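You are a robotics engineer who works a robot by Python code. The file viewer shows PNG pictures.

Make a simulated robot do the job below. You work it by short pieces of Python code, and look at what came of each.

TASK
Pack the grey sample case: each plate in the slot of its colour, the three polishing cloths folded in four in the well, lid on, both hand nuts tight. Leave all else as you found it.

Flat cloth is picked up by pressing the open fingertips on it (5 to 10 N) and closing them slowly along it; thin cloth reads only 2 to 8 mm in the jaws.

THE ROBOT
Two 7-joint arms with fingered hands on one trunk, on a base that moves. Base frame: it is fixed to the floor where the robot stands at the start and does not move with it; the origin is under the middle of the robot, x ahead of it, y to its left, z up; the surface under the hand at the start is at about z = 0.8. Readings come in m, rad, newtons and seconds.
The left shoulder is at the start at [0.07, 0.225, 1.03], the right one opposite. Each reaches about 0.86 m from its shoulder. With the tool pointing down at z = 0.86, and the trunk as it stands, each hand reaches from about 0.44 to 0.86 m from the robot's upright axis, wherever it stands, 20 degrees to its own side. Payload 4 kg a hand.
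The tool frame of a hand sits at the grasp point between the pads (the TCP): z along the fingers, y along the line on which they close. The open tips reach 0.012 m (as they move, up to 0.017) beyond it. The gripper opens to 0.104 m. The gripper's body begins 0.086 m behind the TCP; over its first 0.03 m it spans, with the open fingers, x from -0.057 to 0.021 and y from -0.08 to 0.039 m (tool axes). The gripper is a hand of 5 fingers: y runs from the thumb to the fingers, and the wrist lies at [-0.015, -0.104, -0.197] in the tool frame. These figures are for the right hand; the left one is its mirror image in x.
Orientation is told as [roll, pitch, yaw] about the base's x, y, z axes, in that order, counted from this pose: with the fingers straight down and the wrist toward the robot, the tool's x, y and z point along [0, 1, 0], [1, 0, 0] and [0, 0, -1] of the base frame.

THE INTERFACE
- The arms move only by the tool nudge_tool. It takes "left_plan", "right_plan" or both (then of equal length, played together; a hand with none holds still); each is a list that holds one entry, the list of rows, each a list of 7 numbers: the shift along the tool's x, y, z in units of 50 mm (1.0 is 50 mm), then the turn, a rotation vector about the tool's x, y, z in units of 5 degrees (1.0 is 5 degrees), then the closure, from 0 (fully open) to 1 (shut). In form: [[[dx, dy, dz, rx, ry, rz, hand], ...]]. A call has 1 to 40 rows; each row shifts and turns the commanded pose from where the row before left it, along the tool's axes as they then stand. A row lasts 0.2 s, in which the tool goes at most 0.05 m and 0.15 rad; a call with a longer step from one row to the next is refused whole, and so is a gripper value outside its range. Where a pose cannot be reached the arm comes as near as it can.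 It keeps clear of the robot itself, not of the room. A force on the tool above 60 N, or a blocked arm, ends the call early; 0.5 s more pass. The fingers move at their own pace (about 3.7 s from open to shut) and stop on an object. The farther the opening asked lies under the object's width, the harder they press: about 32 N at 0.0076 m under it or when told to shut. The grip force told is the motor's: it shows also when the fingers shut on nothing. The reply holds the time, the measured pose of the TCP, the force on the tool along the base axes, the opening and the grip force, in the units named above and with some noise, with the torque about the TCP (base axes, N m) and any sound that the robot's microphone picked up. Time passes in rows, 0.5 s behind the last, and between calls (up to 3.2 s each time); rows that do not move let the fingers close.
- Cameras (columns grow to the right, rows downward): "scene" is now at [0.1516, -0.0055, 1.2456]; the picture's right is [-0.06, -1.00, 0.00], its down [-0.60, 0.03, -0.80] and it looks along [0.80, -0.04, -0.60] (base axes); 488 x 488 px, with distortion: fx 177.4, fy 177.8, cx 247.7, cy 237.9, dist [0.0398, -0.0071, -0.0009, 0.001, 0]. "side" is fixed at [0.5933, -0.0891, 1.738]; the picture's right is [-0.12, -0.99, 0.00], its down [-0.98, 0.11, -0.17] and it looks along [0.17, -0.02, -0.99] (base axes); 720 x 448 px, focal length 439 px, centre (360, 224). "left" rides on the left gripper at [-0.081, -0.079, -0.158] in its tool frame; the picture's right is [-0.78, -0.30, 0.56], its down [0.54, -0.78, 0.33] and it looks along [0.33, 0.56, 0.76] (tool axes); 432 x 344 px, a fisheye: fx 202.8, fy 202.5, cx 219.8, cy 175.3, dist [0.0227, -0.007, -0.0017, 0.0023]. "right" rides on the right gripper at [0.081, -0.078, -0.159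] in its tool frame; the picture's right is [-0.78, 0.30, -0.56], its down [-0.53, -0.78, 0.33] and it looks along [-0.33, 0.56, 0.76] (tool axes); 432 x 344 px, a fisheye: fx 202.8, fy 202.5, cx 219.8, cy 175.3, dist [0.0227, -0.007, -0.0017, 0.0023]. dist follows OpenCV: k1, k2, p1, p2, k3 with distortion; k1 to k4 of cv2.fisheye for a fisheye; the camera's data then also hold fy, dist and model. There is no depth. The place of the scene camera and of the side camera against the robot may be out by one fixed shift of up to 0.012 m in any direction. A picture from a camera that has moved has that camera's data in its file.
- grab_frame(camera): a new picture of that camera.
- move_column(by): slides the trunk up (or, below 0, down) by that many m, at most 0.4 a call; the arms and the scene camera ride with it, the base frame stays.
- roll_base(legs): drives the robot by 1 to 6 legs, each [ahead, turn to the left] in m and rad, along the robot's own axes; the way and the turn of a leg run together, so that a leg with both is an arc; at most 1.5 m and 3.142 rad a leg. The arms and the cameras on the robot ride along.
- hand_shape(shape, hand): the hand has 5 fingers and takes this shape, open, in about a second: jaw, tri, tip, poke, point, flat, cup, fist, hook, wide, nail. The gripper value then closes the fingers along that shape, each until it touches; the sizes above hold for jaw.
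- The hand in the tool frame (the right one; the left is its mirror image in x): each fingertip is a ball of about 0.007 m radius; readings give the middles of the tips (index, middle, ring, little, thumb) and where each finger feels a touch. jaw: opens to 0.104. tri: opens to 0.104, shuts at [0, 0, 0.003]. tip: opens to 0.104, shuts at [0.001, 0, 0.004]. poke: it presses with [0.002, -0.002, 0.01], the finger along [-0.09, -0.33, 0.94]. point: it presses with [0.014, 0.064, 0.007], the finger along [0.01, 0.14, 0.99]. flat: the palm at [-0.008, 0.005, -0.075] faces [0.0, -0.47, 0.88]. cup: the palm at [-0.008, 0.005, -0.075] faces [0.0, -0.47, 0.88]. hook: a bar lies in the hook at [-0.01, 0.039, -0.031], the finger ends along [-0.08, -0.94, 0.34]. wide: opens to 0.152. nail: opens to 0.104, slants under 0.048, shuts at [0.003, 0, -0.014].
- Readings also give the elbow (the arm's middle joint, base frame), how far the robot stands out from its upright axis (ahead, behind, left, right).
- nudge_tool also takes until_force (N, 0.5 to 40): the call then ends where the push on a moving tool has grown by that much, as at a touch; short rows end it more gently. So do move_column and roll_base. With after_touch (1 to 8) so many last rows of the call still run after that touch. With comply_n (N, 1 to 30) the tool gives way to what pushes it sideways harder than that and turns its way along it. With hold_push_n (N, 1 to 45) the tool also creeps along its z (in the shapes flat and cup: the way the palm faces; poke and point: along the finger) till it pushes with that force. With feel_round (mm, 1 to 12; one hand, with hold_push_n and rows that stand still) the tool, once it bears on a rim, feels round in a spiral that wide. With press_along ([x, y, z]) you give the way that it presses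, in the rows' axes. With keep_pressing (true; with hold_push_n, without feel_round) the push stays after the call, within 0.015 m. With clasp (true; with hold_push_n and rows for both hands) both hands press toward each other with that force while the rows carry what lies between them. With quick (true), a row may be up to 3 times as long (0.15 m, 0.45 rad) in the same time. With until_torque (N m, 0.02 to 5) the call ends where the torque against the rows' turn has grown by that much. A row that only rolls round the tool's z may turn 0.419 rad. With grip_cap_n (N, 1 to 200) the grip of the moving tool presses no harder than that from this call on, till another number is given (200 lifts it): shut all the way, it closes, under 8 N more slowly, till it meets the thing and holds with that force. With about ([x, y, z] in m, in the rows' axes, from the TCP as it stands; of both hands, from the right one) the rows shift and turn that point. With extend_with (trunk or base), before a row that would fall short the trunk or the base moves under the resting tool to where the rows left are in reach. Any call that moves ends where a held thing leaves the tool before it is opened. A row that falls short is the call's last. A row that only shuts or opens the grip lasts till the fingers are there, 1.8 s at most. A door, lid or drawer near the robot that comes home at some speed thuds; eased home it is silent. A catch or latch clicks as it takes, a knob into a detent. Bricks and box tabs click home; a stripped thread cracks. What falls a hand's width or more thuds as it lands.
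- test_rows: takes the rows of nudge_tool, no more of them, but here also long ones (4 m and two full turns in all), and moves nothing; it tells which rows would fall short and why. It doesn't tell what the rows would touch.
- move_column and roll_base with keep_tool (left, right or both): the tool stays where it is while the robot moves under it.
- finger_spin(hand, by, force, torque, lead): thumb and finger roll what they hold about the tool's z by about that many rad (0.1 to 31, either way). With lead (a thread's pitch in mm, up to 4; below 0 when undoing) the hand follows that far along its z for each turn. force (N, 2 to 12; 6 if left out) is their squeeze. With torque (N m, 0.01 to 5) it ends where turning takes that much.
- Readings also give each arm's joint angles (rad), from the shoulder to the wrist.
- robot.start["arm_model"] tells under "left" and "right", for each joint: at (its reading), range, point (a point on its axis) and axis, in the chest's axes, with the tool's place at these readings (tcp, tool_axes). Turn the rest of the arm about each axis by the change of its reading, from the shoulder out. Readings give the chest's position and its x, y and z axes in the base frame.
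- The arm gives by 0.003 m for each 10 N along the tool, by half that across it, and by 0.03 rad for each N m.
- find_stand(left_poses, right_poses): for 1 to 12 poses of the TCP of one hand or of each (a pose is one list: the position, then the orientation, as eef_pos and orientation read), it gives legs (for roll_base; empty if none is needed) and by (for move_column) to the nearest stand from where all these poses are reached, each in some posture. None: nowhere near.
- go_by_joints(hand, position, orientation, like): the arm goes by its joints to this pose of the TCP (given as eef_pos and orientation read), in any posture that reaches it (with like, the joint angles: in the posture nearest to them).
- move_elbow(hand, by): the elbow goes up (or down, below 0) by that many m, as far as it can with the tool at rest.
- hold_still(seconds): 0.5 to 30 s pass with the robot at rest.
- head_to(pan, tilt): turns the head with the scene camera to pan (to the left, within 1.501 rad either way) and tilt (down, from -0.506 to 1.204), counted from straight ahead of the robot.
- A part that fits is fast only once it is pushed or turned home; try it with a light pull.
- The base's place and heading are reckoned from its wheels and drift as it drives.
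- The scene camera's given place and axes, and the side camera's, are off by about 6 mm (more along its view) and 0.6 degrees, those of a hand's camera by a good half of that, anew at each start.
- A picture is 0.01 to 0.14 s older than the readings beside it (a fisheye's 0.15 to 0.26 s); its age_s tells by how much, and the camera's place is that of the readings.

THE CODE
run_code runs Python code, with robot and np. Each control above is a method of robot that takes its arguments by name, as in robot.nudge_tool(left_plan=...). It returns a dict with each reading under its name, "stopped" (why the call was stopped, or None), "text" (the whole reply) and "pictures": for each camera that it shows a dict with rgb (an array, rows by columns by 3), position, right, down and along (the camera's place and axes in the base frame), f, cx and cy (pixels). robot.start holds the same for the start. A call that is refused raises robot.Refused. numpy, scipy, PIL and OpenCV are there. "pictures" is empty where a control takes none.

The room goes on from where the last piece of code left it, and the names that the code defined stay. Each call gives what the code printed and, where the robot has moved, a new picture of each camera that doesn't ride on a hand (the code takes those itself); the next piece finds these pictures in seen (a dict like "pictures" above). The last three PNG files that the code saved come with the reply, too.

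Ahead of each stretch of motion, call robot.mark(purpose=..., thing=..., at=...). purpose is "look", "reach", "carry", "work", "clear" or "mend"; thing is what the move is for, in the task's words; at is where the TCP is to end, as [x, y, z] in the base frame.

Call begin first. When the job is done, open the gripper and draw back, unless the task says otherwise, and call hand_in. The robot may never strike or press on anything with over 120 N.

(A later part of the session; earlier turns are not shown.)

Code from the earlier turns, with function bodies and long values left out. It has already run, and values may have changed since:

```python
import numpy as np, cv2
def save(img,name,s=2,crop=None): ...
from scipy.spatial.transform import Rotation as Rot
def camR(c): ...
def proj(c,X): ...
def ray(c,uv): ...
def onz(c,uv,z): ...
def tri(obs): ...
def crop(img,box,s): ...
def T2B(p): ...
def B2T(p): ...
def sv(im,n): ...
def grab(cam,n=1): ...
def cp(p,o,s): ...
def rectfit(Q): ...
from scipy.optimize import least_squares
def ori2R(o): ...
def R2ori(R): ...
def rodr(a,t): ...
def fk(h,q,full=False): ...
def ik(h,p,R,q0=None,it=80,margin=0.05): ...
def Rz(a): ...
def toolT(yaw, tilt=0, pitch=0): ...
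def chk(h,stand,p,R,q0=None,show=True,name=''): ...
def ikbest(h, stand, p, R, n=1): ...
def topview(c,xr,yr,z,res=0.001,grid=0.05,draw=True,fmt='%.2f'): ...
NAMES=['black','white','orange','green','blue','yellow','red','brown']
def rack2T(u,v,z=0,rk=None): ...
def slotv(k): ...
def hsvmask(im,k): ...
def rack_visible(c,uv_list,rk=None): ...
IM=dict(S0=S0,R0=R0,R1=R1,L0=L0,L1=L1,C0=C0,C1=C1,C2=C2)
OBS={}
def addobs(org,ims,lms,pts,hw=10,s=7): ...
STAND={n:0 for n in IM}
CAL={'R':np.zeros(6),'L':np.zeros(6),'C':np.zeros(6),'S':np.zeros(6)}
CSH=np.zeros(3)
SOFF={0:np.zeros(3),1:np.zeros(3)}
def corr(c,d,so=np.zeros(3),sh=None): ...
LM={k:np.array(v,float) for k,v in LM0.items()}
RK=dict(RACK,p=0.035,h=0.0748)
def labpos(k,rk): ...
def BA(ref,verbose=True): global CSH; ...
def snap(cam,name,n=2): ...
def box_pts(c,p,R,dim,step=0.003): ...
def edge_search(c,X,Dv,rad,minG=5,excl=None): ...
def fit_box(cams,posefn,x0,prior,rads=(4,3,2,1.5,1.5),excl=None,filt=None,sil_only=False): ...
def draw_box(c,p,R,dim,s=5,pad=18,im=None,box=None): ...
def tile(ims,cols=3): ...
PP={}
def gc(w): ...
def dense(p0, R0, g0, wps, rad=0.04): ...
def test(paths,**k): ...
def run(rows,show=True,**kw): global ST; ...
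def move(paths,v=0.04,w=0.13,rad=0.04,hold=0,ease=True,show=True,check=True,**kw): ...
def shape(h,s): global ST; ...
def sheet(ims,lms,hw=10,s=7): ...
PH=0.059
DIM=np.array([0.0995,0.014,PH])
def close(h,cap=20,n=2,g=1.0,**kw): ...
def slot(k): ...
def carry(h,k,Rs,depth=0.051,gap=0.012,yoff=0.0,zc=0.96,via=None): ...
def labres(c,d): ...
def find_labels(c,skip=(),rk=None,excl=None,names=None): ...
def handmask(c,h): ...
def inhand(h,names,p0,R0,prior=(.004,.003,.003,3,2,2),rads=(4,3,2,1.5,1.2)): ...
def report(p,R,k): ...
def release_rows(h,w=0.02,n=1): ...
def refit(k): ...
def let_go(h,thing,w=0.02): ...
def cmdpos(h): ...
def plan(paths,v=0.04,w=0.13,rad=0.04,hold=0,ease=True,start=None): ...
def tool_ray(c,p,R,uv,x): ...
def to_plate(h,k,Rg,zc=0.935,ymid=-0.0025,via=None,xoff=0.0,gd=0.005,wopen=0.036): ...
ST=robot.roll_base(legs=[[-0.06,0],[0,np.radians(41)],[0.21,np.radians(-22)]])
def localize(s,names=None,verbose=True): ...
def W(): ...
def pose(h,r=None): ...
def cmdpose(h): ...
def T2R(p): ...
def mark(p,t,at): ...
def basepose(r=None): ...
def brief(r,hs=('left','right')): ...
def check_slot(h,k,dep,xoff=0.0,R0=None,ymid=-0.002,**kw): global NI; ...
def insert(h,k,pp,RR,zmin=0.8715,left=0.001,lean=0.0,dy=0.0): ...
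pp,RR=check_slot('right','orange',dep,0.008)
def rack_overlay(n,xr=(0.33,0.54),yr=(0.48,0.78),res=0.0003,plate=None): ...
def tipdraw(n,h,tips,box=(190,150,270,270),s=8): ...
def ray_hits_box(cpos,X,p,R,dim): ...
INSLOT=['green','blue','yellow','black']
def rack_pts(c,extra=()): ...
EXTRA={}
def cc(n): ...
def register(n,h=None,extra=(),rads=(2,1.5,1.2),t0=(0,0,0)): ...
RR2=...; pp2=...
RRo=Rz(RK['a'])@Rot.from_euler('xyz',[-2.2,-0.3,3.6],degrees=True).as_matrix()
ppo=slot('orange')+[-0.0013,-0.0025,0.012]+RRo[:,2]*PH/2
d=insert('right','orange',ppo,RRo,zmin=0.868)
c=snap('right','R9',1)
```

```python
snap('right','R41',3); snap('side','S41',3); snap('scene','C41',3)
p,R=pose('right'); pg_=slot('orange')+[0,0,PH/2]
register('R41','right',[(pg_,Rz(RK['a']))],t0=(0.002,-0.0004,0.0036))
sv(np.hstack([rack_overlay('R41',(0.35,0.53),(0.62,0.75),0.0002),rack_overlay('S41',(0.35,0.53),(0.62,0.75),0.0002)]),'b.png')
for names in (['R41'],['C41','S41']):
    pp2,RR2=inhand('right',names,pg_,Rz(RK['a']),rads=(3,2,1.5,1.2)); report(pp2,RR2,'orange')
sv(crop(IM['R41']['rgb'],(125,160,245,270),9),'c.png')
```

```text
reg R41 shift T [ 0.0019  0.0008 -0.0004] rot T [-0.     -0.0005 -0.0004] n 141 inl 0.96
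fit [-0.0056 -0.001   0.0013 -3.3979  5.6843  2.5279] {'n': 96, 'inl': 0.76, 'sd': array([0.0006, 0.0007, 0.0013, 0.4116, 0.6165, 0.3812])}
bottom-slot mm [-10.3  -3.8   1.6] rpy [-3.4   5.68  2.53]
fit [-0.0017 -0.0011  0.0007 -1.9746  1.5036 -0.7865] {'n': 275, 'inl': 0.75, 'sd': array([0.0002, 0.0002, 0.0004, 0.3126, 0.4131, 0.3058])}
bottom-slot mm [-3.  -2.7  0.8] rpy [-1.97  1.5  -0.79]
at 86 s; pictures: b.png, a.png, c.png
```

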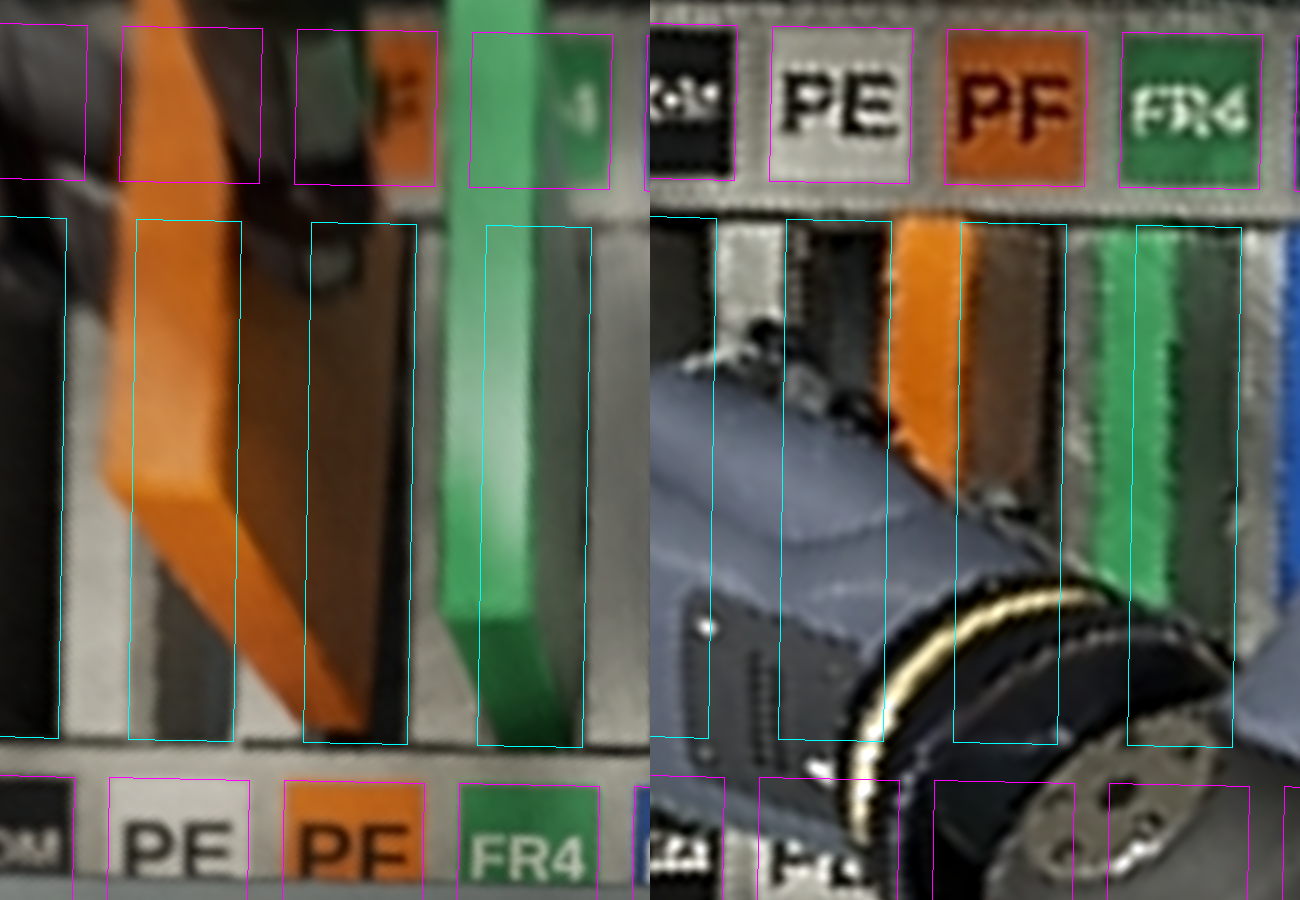

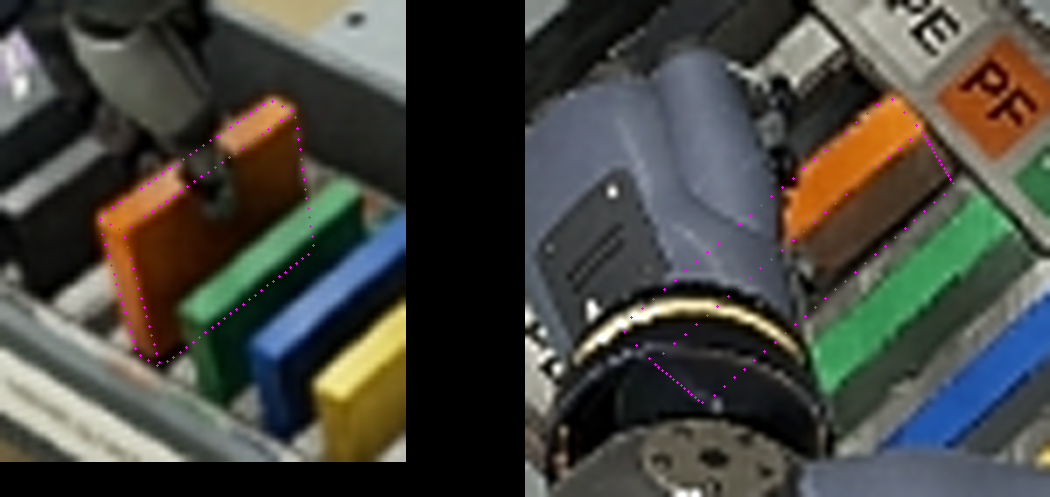

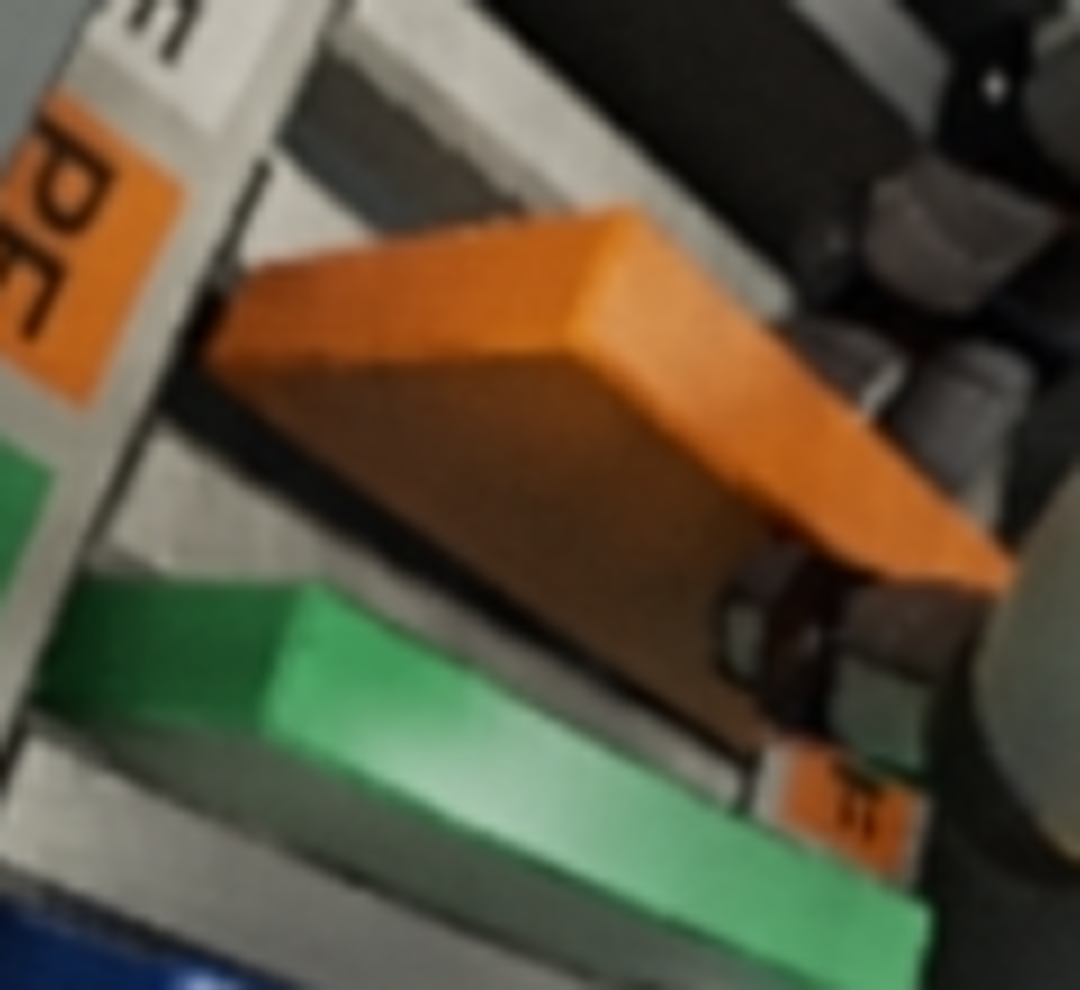

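```python
pc,Rc=cmdpose('right'); pm,Rm=pose('right'); print(pc,pm)
R2=Rz(2.5)@Rc; a=np.array([pm[0]-0.0012,pm[1]-0.0016,pm[2]+0.001]); end=np.array([a[0],a[1],0.868])
mark('mend','orange plate',end)
move({'right':[(a,R2),(end,R2)]},v=0.006,w=0.03,rad=0.001,until_force=6)
c=snap('right','R42',2); sv(crop(c['rgb'],(105,130,265,290),6),'c.png')
```

```text
[0.4269 0.6811 0.8859] [0.4275 0.6803 0.8863]
t 87.4 stopped: None base [ 0.0219  0.2053 73.2274] chest z 1.025
right T [0.4267 0.6784 0.8677] oriT [-19.4  -2.2  88. ] F_T [ 0.2  2.1 -1.4] M [-0.02  0.05 -0.1 ] open 0.0067 grip 19.2 q [ 1.21  0.9  -1.02  2.    0.79 -1.55  0.55] elb [0.55 0.34 0.96]
  > right_touch: [[0.0082, 0.0055, 0.0042], [-0.0084, 0.006, 0.0031], -, -, [0.0007, -0.0093, 0.0033]]
at 87 s; pictures: scene, side, c.png
```

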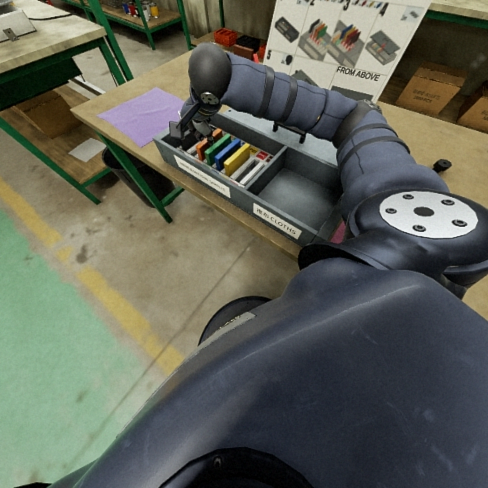

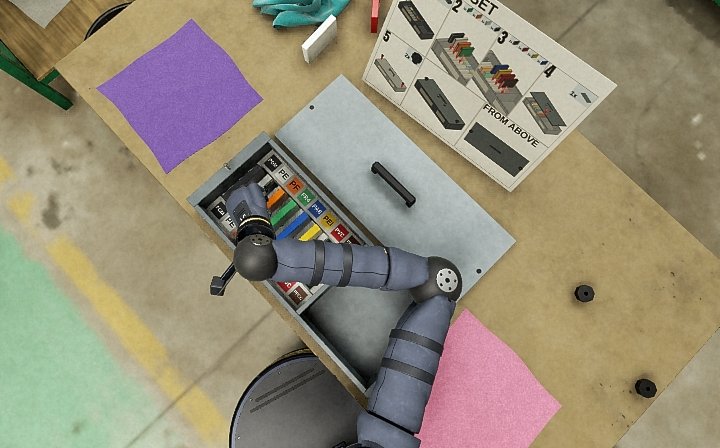

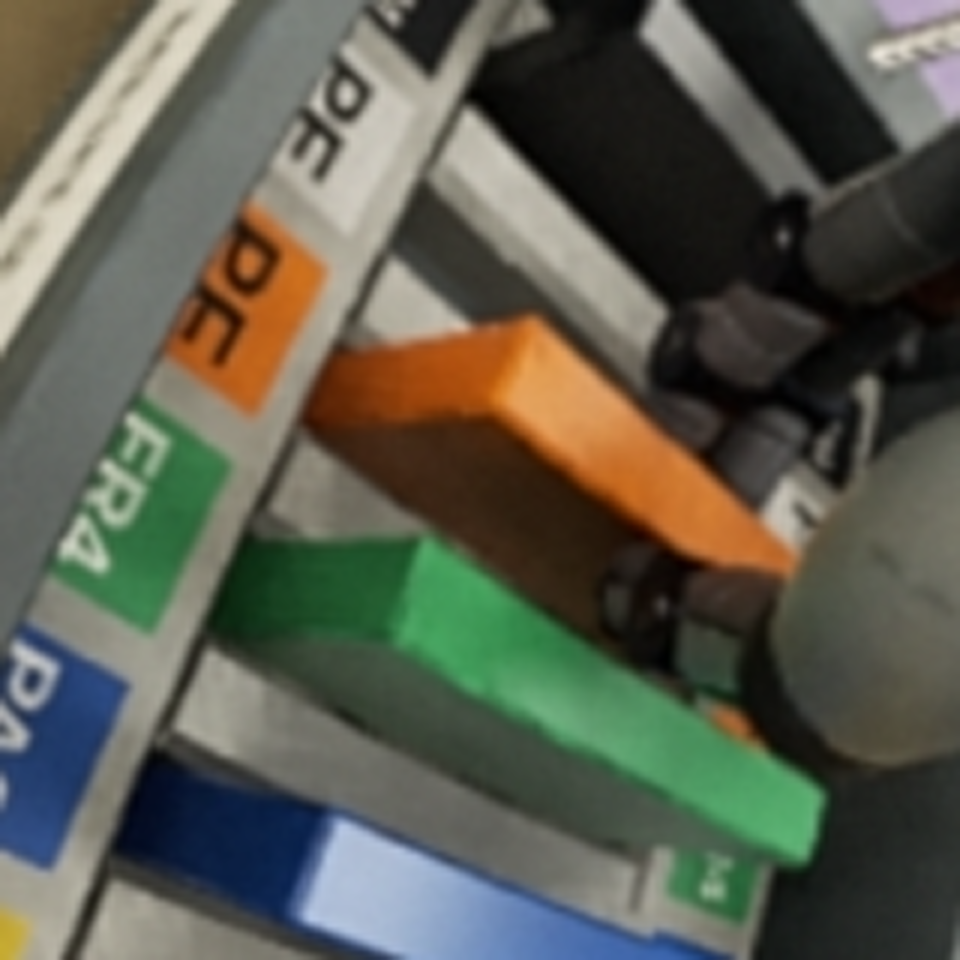

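```python
let_go('right','orange plate',0.018); print(ST['right_opening'],ST['right_grasp_force'])
p,R=pose('right'); mark('clear','orange plate',[0.36,0.62,1.0])
move({'right':[([p[0],p[1],0.93],R),([0.36,0.62,1.0],toolT(80),gc(0.04))]})
INSLOT.append('orange')
c=cc('L21'); print('bench leg',B2T(onz(c,np.array((483,253))/2,0)),'own leg',B2T(onz(c,np.array((640,293))/2,0)),'bin',B2T(onz(c,np.array((595,250))/2,0)))
X,e=tri([(cc('L21'),np.array((343,122))/2),(cc('R21'),np.array((441,12))/2)]);print('bench corner',B2T(X),e)
X,e=tri([(cc('C0'),np.array((562,492))/3),(cc('R21'),np.array((628,175))/2)]);print('bench back corner',B2T(X),e)
snap('scene','C43',3); snap('right','R43',3); snap('side','S43',2)
save(IM['C43']['rgb'],'a.png',6,(160,20,290,120)); save(IM['R43']['rgb'],'r.png',3)
BA(1); SOFF
```

```text
0.0159 0.0
t 90.2 stopped: None base [ 0.0219  0.2053 73.2274] chest z 1.0253
right T [0.3598 0.6193 1.0002] oriT [-0.2  0.  80. ] F_T [-0.   2.7  0.5] M [-0.24  0.02  0.  ] open 0.0391 grip 0.0 q [ 1.52  0.9  -0.91  2.06  1.28 -1.78  0.89] elb [0.55 0.35 1.03]
bench leg [[0.1346 1.8553 0.    ]] own leg [[0.3465 1.2335 0.    ]] bin [[0.3853 1.467  0.    ]]
bench corner [0.1096 1.7471 0.8217] [0.0024, 0.0024]
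bench back corner [0.8899 1.9254 0.778 ] [0.0054, 0.0054]
R [-0.001   0.002   0.0107  0.007  -0.0038  0.0058] +- [0.0008 0.0006 0.0007 0.0012 0.0016 0.0009]
L [ 0.0053  0.0017  0.002  -0.0018  0.0019  0.0079] +- [0.0014 0.0011 0.0013 0.002  0.0022 0.0018]
C [ 0.0005 -0.004   0.0002 -0.0006 -0.0024  0.007 ] +- [0.002  0.0019 0.0019 0.0015 0.001  0.0008]
S [ 0.0091 -0.002   0.0002 -0.0017 -0.0029  0.0044] +- [0.0023 0.0033 0.0011 0.0035 0.0023 0.0008]
sh [ 0.0008 -0.0058  0.0002] soff {0: array([-0.0007, -0.0006,  0.0005]), 1: array([0., 0., 0.]), 2: array([ 0.0015, -0.    , -0.0062])}
{'x': 0.4343, 'y': 0.6264, 'a': -0.9969, 'z': 0.8258, 'p': 0.0351, 'h': 0.0752} +- [0.0006 0.0004 0.0799 0.0008 0.0001 0.0002]
holeL [0.6647 0.7902 0.8036]; holeR [0.6608 0.274  0.8036]; lidBL [0.7694 0.8021 0.8037]; lidBR [0.7648 0.2612 0.8036]; studL [0.437  0.7849 0.9011]; studR [0.4276 0.2676 0.9004]; cFL [0.3324 0.7981 0.8738]; cBL [0.5426 0.7952 0.8733]; cFR [0.3232 0.2581 0.8736]; cBR [0.5318 0.2549 0.8736]; pinkBL [0.5854 0.2403 0.7999]; pinkBR [ 0.5815 -0.0297  0.7992]; pinkFL [0.3104 0.247  0.7998]; purFL [0.3467 1.1754 0.7997]; purFR [0.3291 0.9045 0.7995]; purBL [0.6186 1.1533 0.7999]; purBR [0.6014 0.8839 0.7996]; nut1 [0.7774 0.0905 0.8236]; cardBR [0.8361 0.3416 0.8019]; nut2 [ 0.7214 -0.1163  0.8238]; pinkFR [ 0.3088 -0.0225  0.7999]; 
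{'S0': 0.18, 'R0': 0.37, 'R1': 0.26, 'L0': 0.28, 'L1': 0.27, 'C0': 0.18, 'C1': 0.3, 'C2': 0.33, 'R2': 0.58, 'S2': 0.29, 'C3': 0.2, 'R4': 0.32, 'R3': 0.39, 'R21': 0.22, 'C21': 0.22, 'L21': 0.45, 'R31': 0.18, 'R40': 0.38}
[('C2', 'cBL', [-1.4, -0.1]), ('R2', 'studR', [1.7, -0.6])]
at 90 s; pictures: scene, side, a.png, r.png
```

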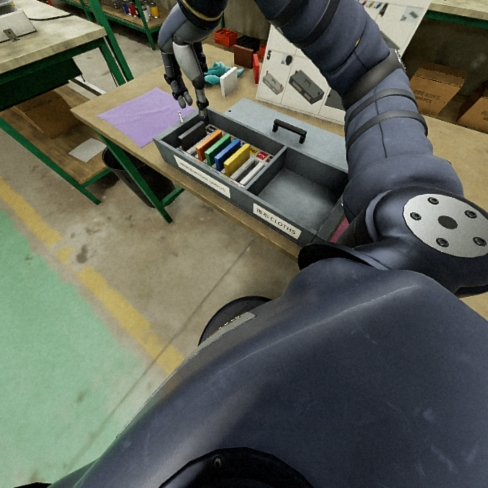

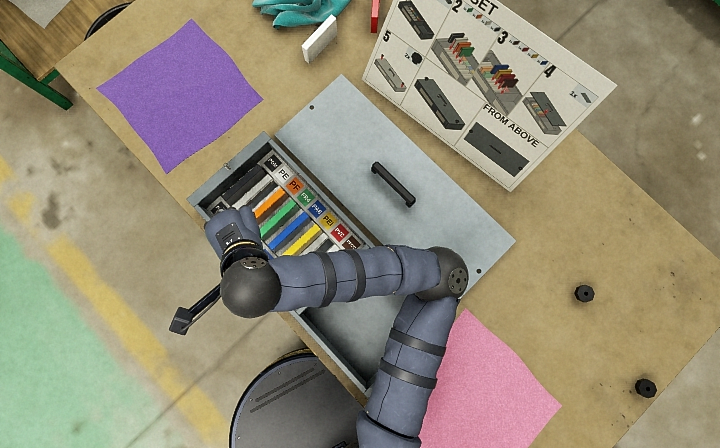

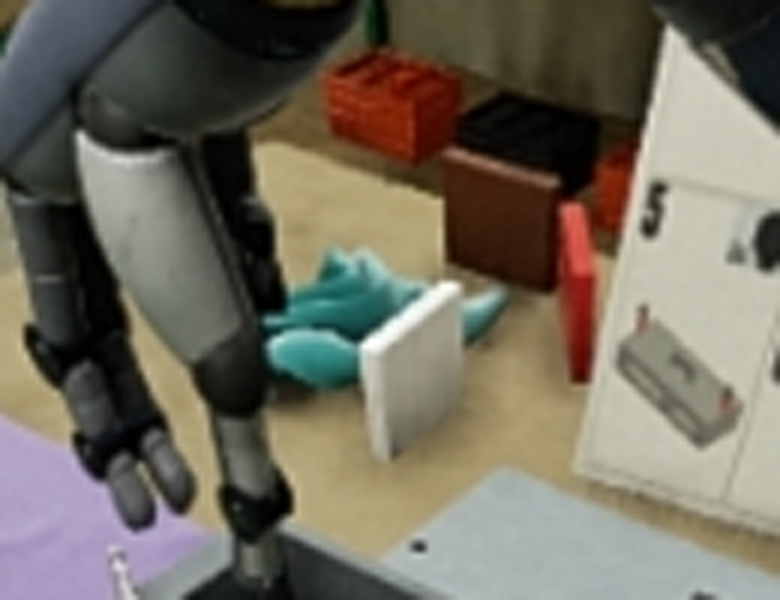

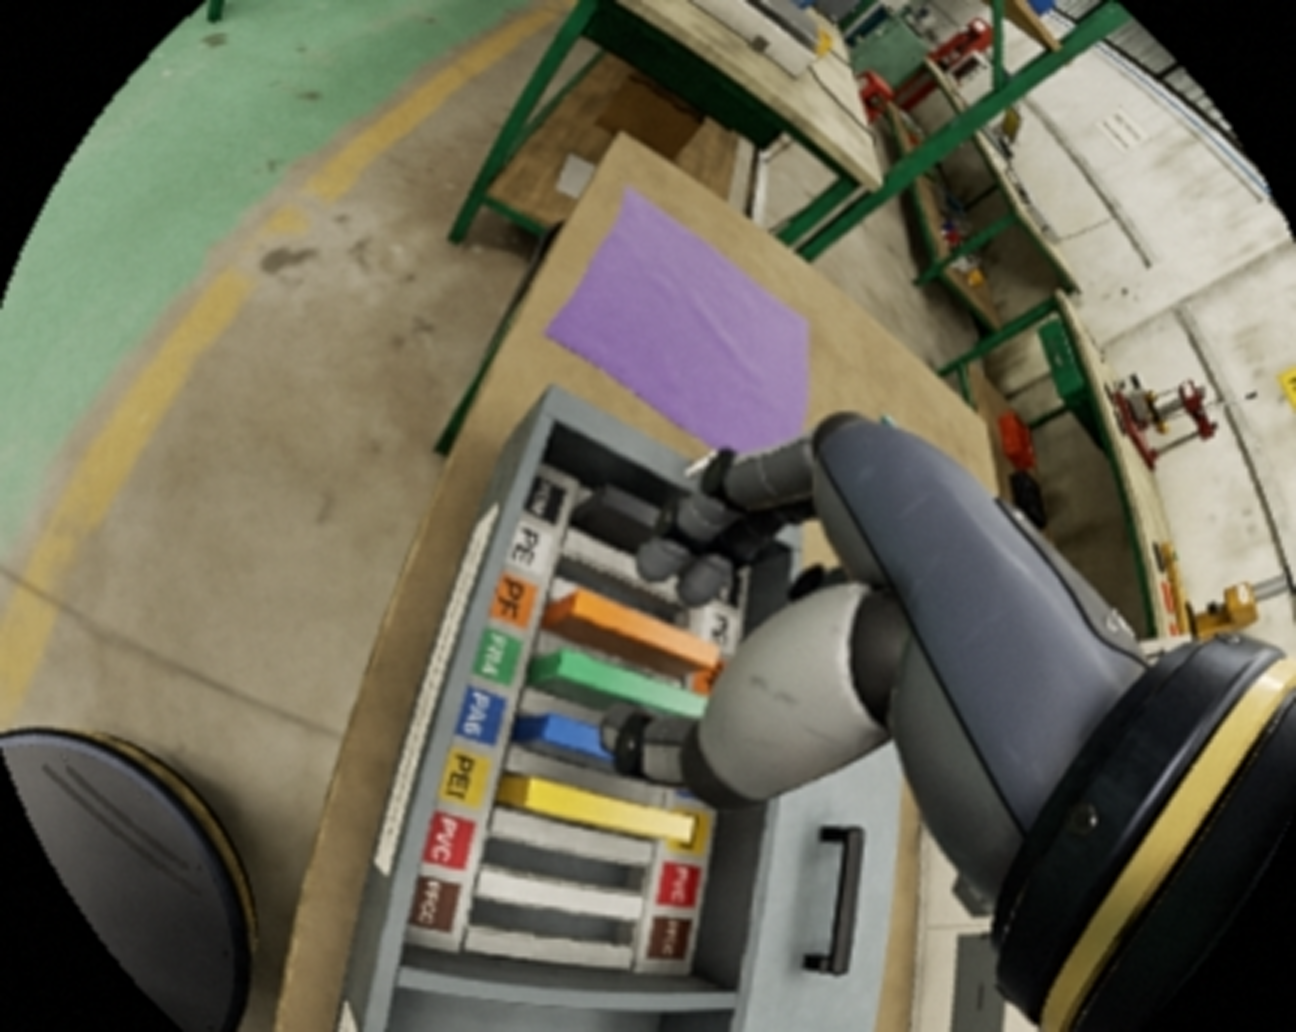

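```python
OBS.pop('R40'); BA(1); ZT=LM['pinkBL'][2]-0.001; ZTOP=ZT+PH
c=cc('C43'); o=(160,20)
print('brown bottom',B2T(onz(c,cp([(446,262),(552,291)],o,6),ZT)),'top',B2T(onz(c,cp([(444,150),(560,180)],o,6),ZTOP)))
print('red bottom',B2T(onz(c,cp([(572,380),(590,380)],o,6),ZT)),'top',B2T(onz(c,cp([(560,205),(582,203),(571,261),(595,259)],o,6),ZTOP)))
fn=lambda x:(np.array([x[0],x[1],ZT+PH/2]),Rz(x[2]),DIM)
ims=[]
for k,x0,names in [('white',[0.781,0.885,5],['S0','C43','C1','R20','L1']),('red',[0.93,0.858,42],['S0','C43','R20']),('brown',[0.99,0.962,90],['C43','C0','C3'])]:
    STAND['R20']=1
    names=[n for n in names if n!='R20']; cams=[cc(n) for n in names]
    x,info=fit_box(cams,fn,x0,np.array([.008,.008,5]),rads=(2,1.5,1.5,1.2)); PP[k]=x; print(k,x,info); ims+=[draw_box(c,*fn(x),s=8,pad=8)[0] for c in cams[:3]]
sv(tile(ims,4),'a.png')
```

```text
R [ 0.0016 -0.0008  0.0047  0.0065 -0.0041  0.0053] +- [0.0012 0.0009 0.0017 0.0012 0.0016 0.001 ]
L [ 0.0016  0.0011 -0.0023 -0.0012  0.0012  0.0066] +- [0.0014 0.0011 0.0018 0.002  0.002  0.0018]
C [ 0.0009 -0.0046 -0.0002 -0.0007 -0.0021  0.0068] +- [0.002  0.002  0.002  0.0015 0.001  0.0008]
S [ 0.0068 -0.0014 -0.0072 -0.0009 -0.0015  0.0034] +- [0.0024 0.0033 0.0022 0.0035 0.0024 0.0009]
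sh [-0.0008 -0.004   0.0064] soff {0: array([-0.0009, -0.0008,  0.0006]), 1: array([0., 0., 0.]), 2: array([ 0.0016, -0.0002, -0.0056])}
{'x': 0.4326, 'y': 0.6258, 'a': -0.9723, 'z': 0.8337, 'p': 0.0351, 'h': 0.0752} +- [0.0007 0.0005 0.084  0.0021 0.0001 0.0002]
holeL [0.6634 0.7907 0.8098]; holeR [0.6599 0.2737 0.8097]; lidBL [0.7682 0.8028 0.8098]; lidBR [0.7642 0.261  0.8097]; studL [0.4355 0.785  0.9074]; studR [0.4262 0.2675 0.9066]; cFL [0.3308 0.7982 0.8802]; cBL [0.541  0.7955 0.8796]; cFR [0.3216 0.2579 0.8798]; cBR [0.5307 0.2546 0.8799]; pinkBL [0.5845 0.2401 0.806 ]; pinkBR [ 0.5806 -0.0306  0.8052]; pinkFL [0.3088 0.2466 0.8059]; purFL [0.3449 1.1757 0.8059]; purFR [0.3274 0.9047 0.8057]; purBL [0.617 1.154 0.806]; purBR [0.5999 0.8844 0.8058]; nut1 [0.7771 0.0899 0.8297]; cardBR [0.8356 0.3415 0.8079]; nut2 [ 0.7211 -0.1176  0.8298]; pinkFR [ 0.3073 -0.0235  0.806 ]; 
{'S0': 0.17, 'R0': 0.39, 'R1': 0.23, 'L0': 0.28, 'L1': 0.27, 'C0': 0.17, 'C1': 0.31, 'C2': 0.33, 'R2': 0.6, 'S2': 0.28, 'C3': 0.19, 'R4': 0.19, 'R3': 0.37, 'R21': 0.22, 'C21': 0.23, 'L21': 0.42, 'R31': 0.07}
[('C2', 'cBL', [-1.4, -0.1]), ('R2', 'studR', [1.8, -0.6])]
brown bottom [[0.9808 1.0156 0.805 ]
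 [0.9915 0.9195 0.805 ]] top [[0.9876 1.0173 0.864 ]
 [0.9969 0.9175 0.864 ]]
red bottom [[0.8937 0.8321 0.805 ]
 [0.9012 0.8213 0.805 ]] top [[0.9648 0.8949 0.864 ]
 [0.9763 0.8837 0.864 ]
 [0.902  0.8413 0.864 ]
 [0.9136 0.8295 0.864 ]]
white [0.7834 0.8845 5.1701] {'n': 659, 'inl': 0.91, 'sd': array([0.0002, 0.0001, 0.1745])}
red [ 0.9337  0.8571 41.5401] {'n': 255, 'inl': 0.87, 'sd': array([0.0003, 0.0003, 0.2463])}
brown [ 0.9881  0.9656 91.1262] {'n': 467, 'inl': 0.87, 'sd': array([0.0003, 0.0004, 0.397 ])}
at 90 s; pictures: a.png
```

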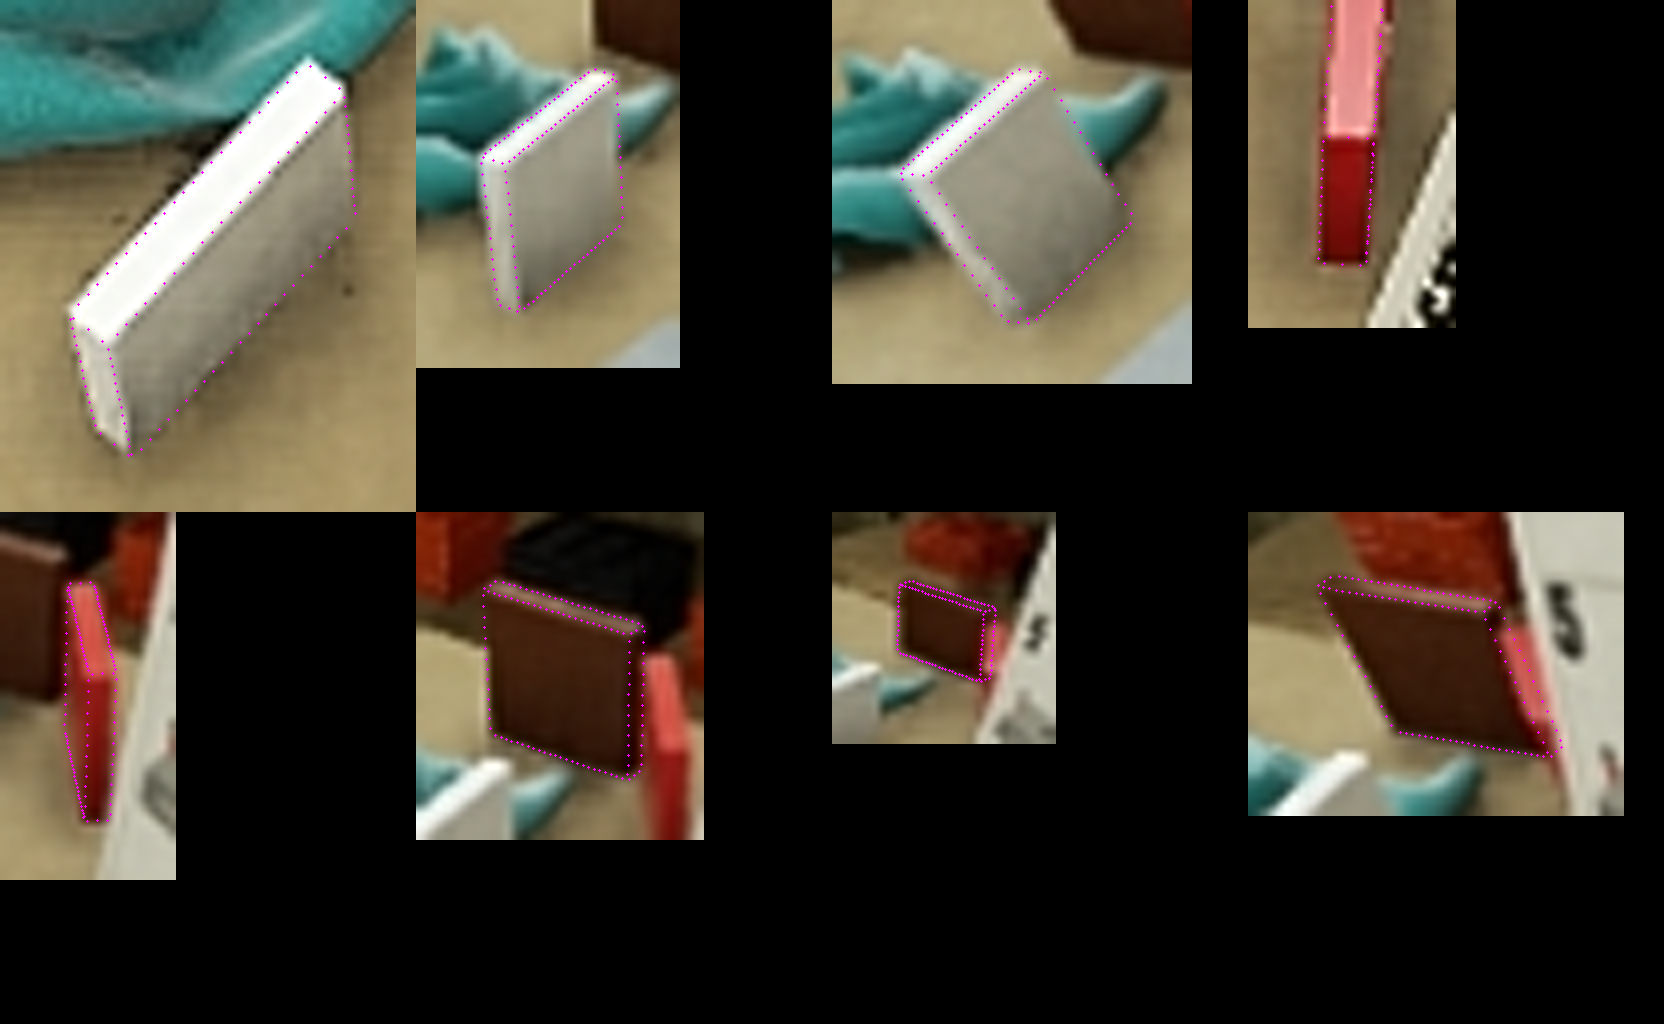

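```python
for st in [(0.036,1.0,-65,1.04),(0.036,0.95,-60,1.04),(0.036,1.0,-55,1.04),(0.036,1.05,-60,1.04),(0.036,1.0,-75,1.04)]:
    out=[]
    for k,yaw in [('white',-85),('red',-48.5),('brown',1)]:
        p=np.array([*PP[k][:2],0.859]); s=slot(k)
        out.append((k,ikbest('left',st,p,toolT(yaw))[1],ikbest('left',st,p+[0,0,0.07],toolT(yaw))[1],ikbest('left',st,s+[0,0,0.04],toolT(-91))[1],ikbest('left',st,s+[0,0,0.125],toolT(-91))[1]))
    print(st,out)
st=(0.036,1.0,-60,1.04)
for k,yaw in [('white',-85),('red',-48.5),('brown',1)]:
    chk('left',st,[*PP[k][:2],0.859],toolT(yaw),name=k); chk('left',st,slot(k)+[0,0,0.04],toolT(-91),name='  slot')
```

```text
(0.036, 1.0, -65, 1.04) [('white', 0.45, 0.45, 0.15, 0.15), ('red', 0.45, 0.45, 0.45, 0.45), ('brown', 0.45, 0.45, 0.45, 0.45)]
(0.036, 0.95, -60, 1.04) [('white', 0.45, 0.45, 0.05, 0.15), ('red', 0.45, 0.45, 0.45, 0.45), ('brown', 0.45, 0.45, 0.45, 0.45)]
(0.036, 1.0, -55, 1.04) [('white', 0.45, 0.45, 0.25, 0.35), ('red', 0.45, 0.35, 0.45, 0.45), ('brown', 0.45, 0.35, 0.45, 0.45)]
(0.036, 1.05, -60, 1.04) [('white', 0.45, 0.45, 0.35, 0.35), ('red', 0.45, 0.35, 0.45, 0.45), ('brown', 0.45, 0.35, 0.45, 0.45)]
(0.036, 1.0, -75, 1.04) [('white', 0.45, 0.45, 0.05, 0.05), ('red', 0.45, 0.45, 0.45, 0.45), ('brown', 0.45, 0.45, 0.45, 0.45)]
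white err 0.0000 [ 1.13  1.57 -1.09  1.34  1.99 -1.13 -0.76] elbow [0.56 1.2  1.04] d 0.527
  slot err 0.0000 [ 1.2   1.18 -1.03  2.29  1.26 -1.25  0.55] elbow [0.59 1.08 1.  ] d 0.301
red err 0.0000 [ 1.35  1.16 -0.99  0.65  1.46 -1.12 -0.4 ] elbow [0.59 1.07 1.02] d 0.619
  slot err 0.0000 [ 1.33  0.67 -1.15  1.71  1.15 -1.28  0.44] elbow [0.56 0.92 0.98] d 0.449
brown err 0.0002 [ 1.37  1.2  -1.06  0.61  0.98 -1.11  0.49] elbow [0.59 1.09 1.02] d 0.622
  slot err 0.0000 [ 1.36  0.57 -1.16  1.57  1.14 -1.26  0.4 ] elbow [0.55 0.89 0.99] d 0.481
at 90 s; pictures: none, as the robot has not moved
```

```python
b=basepose(); tgt=np.array([0.036,1.02]); d=tgt-b[:2]; hd=np.degrees(np.arctan2(d[1],d[0])); print(b,hd,np.linalg.norm(d))
mark('reach','white plate',[0.55,0.68,1.02])
ST=robot.roll_base(legs=[[0,np.radians(hd-b[2])],[float(np.linalg.norm(d)),0],[0,np.radians(-58-hd)]])
CUR=3; SOFF[3]=SOFF[2].copy(); brief(ST)
if not ST['stopped']:
    ST=robot.head_to(pan=0.75,tilt=0.75)
    c=snap('scene','C50',3); save(c['rgb'],'a.png',2.5); c=snap('left','L50',3); save(c['rgb'],'l.png',2); c=snap('right','R50',3); save(c['rgb'],'r.png',2)
```

```text
[ 0.0223  0.205  73.2775] 89.03691126259389 0.8150966271508118
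t 101.6 stopped: None base [  0.0268   1.0208 -61.4248] chest z 1.0252
left T [0.5209 0.65   1.0209] oriT [ -0.1   0.  -61.3] F_T [ 1.  -0.   0.5] M [-0.1   0.12  0.03] open 0.1036 grip 0.1 q [ 1.62  0.89 -1.02  1.78  1.23 -1.71  0.76] elb [0.57 0.99 1.05]
right T [0.0811 0.487  1.0004] oriT [ -0.1   0.1 -54.7] F_T [-0.3 -1.3 -2.2] M [-0.08 -0.24  0.07] open 0.0398 grip 0.0 q [ 1.52  0.89 -0.91  2.05  1.28 -1.78  0.89] elb [-0.25  0.54  1.03]
at 104 s; pictures: scene, side, a.png, l.png, r.png
```

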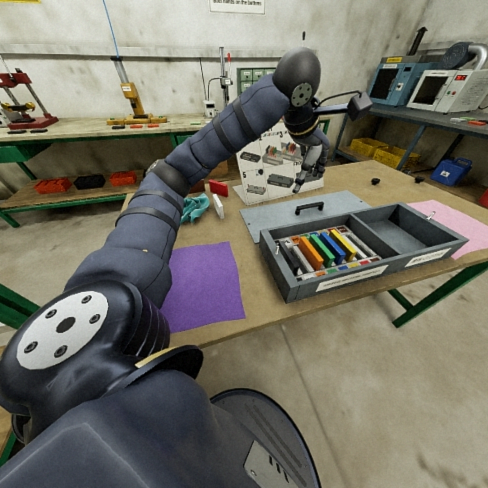

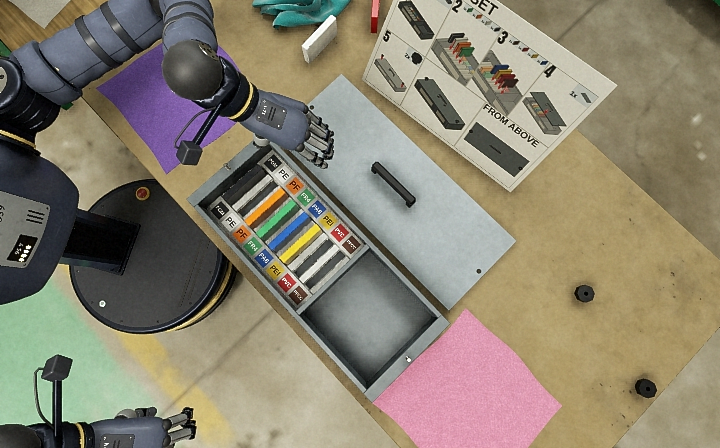

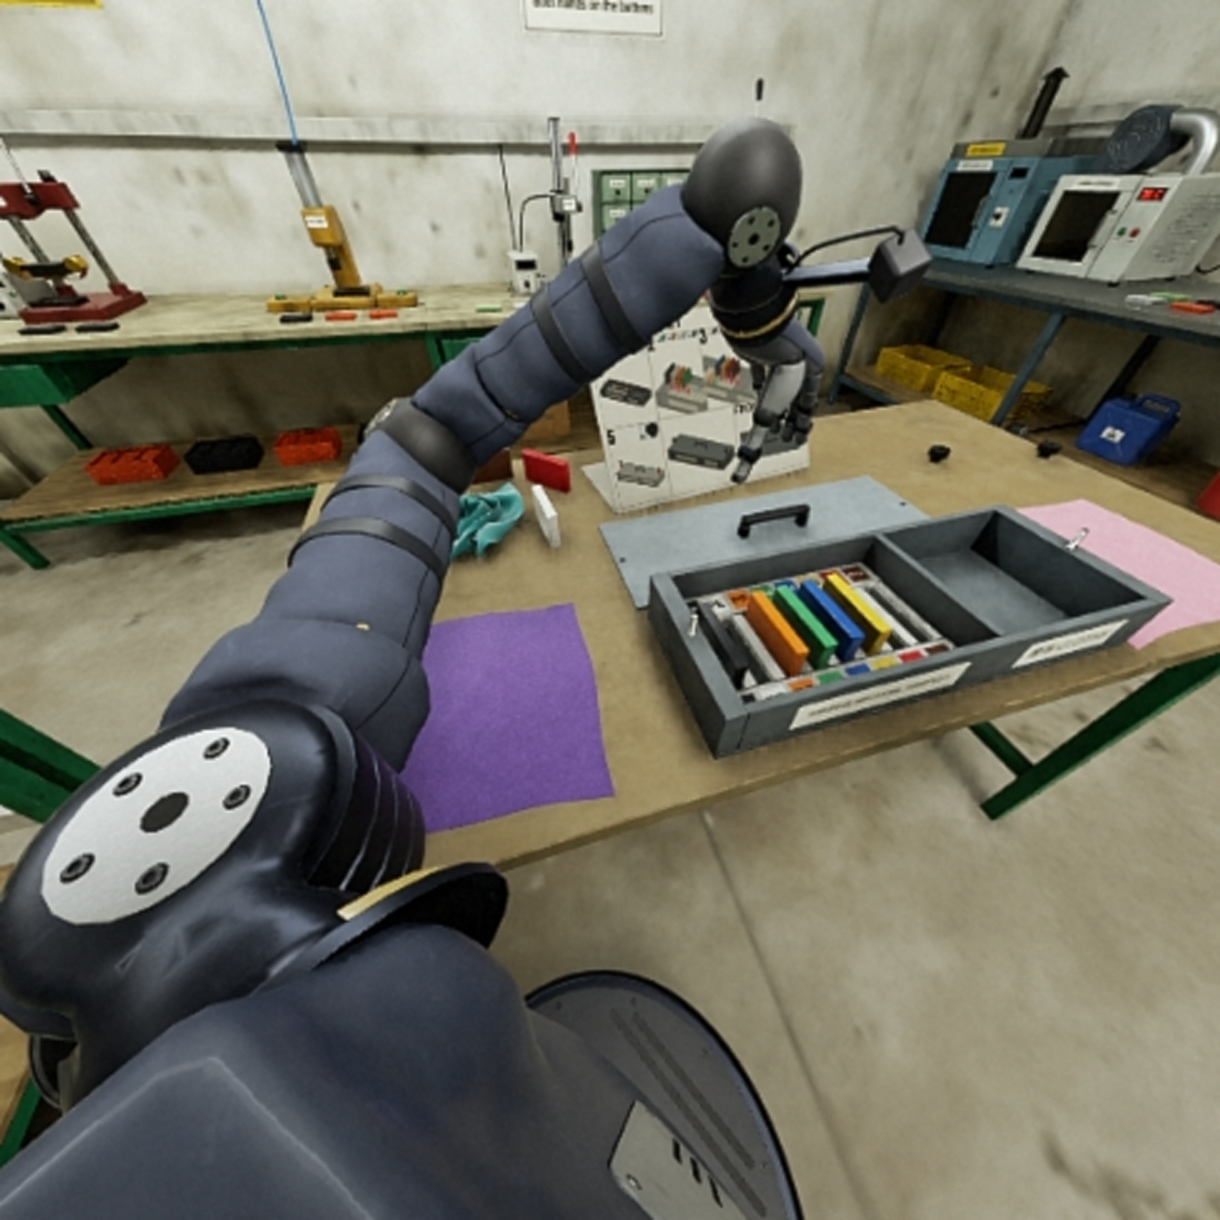

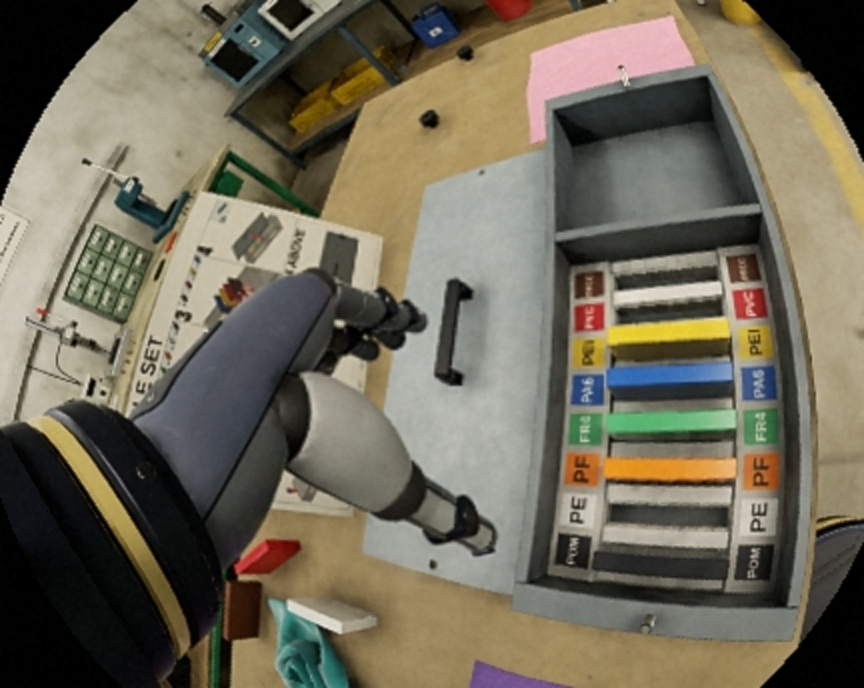

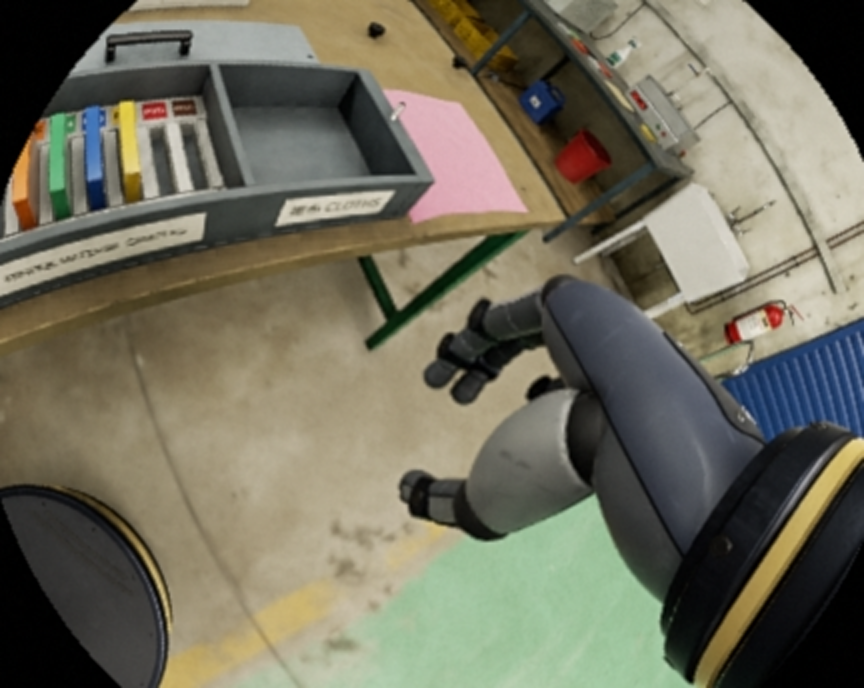

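```python
OBS['L50']={k:np.array(v)/2 for k,v in dict(holeL=(433,565),holeR=(481,172),cFL=(794,640),cBL=(512,608),cFR=(709,64),studR=(620,67),lidBL=(363,552)).items()}
OBS['C50']={k:np.array(v)/2.5 for k,v in dict(holeL=(622,560),purBR=(573,603),purFR=(613,796),cFR=(1172,600),cFL=(724,718)).items()}
localize(3); print(basepose())
ims_=['L50','C50','R50'];lms_=['cFL','cFR','cBL','cBR','studL','studR','holeL','holeR','lidBL','lidBR']
im,org=sheet(ims_,lms_); 
lms2_=['purFR','purBR','pinkFR','pinkBR','pinkFL','pinkBL','nut1','nut2','cardBR','purFL']
im2,org2=sheet(ims_,lms2_); sv(np.vstack([im,im2]),'a.png')
```

```text
soff [ 0.0231 -0.0151  0.0167] rms px 0.56 12
[  0.0291   1.0289 -60.1462]
at 104 s; pictures: a.png
```

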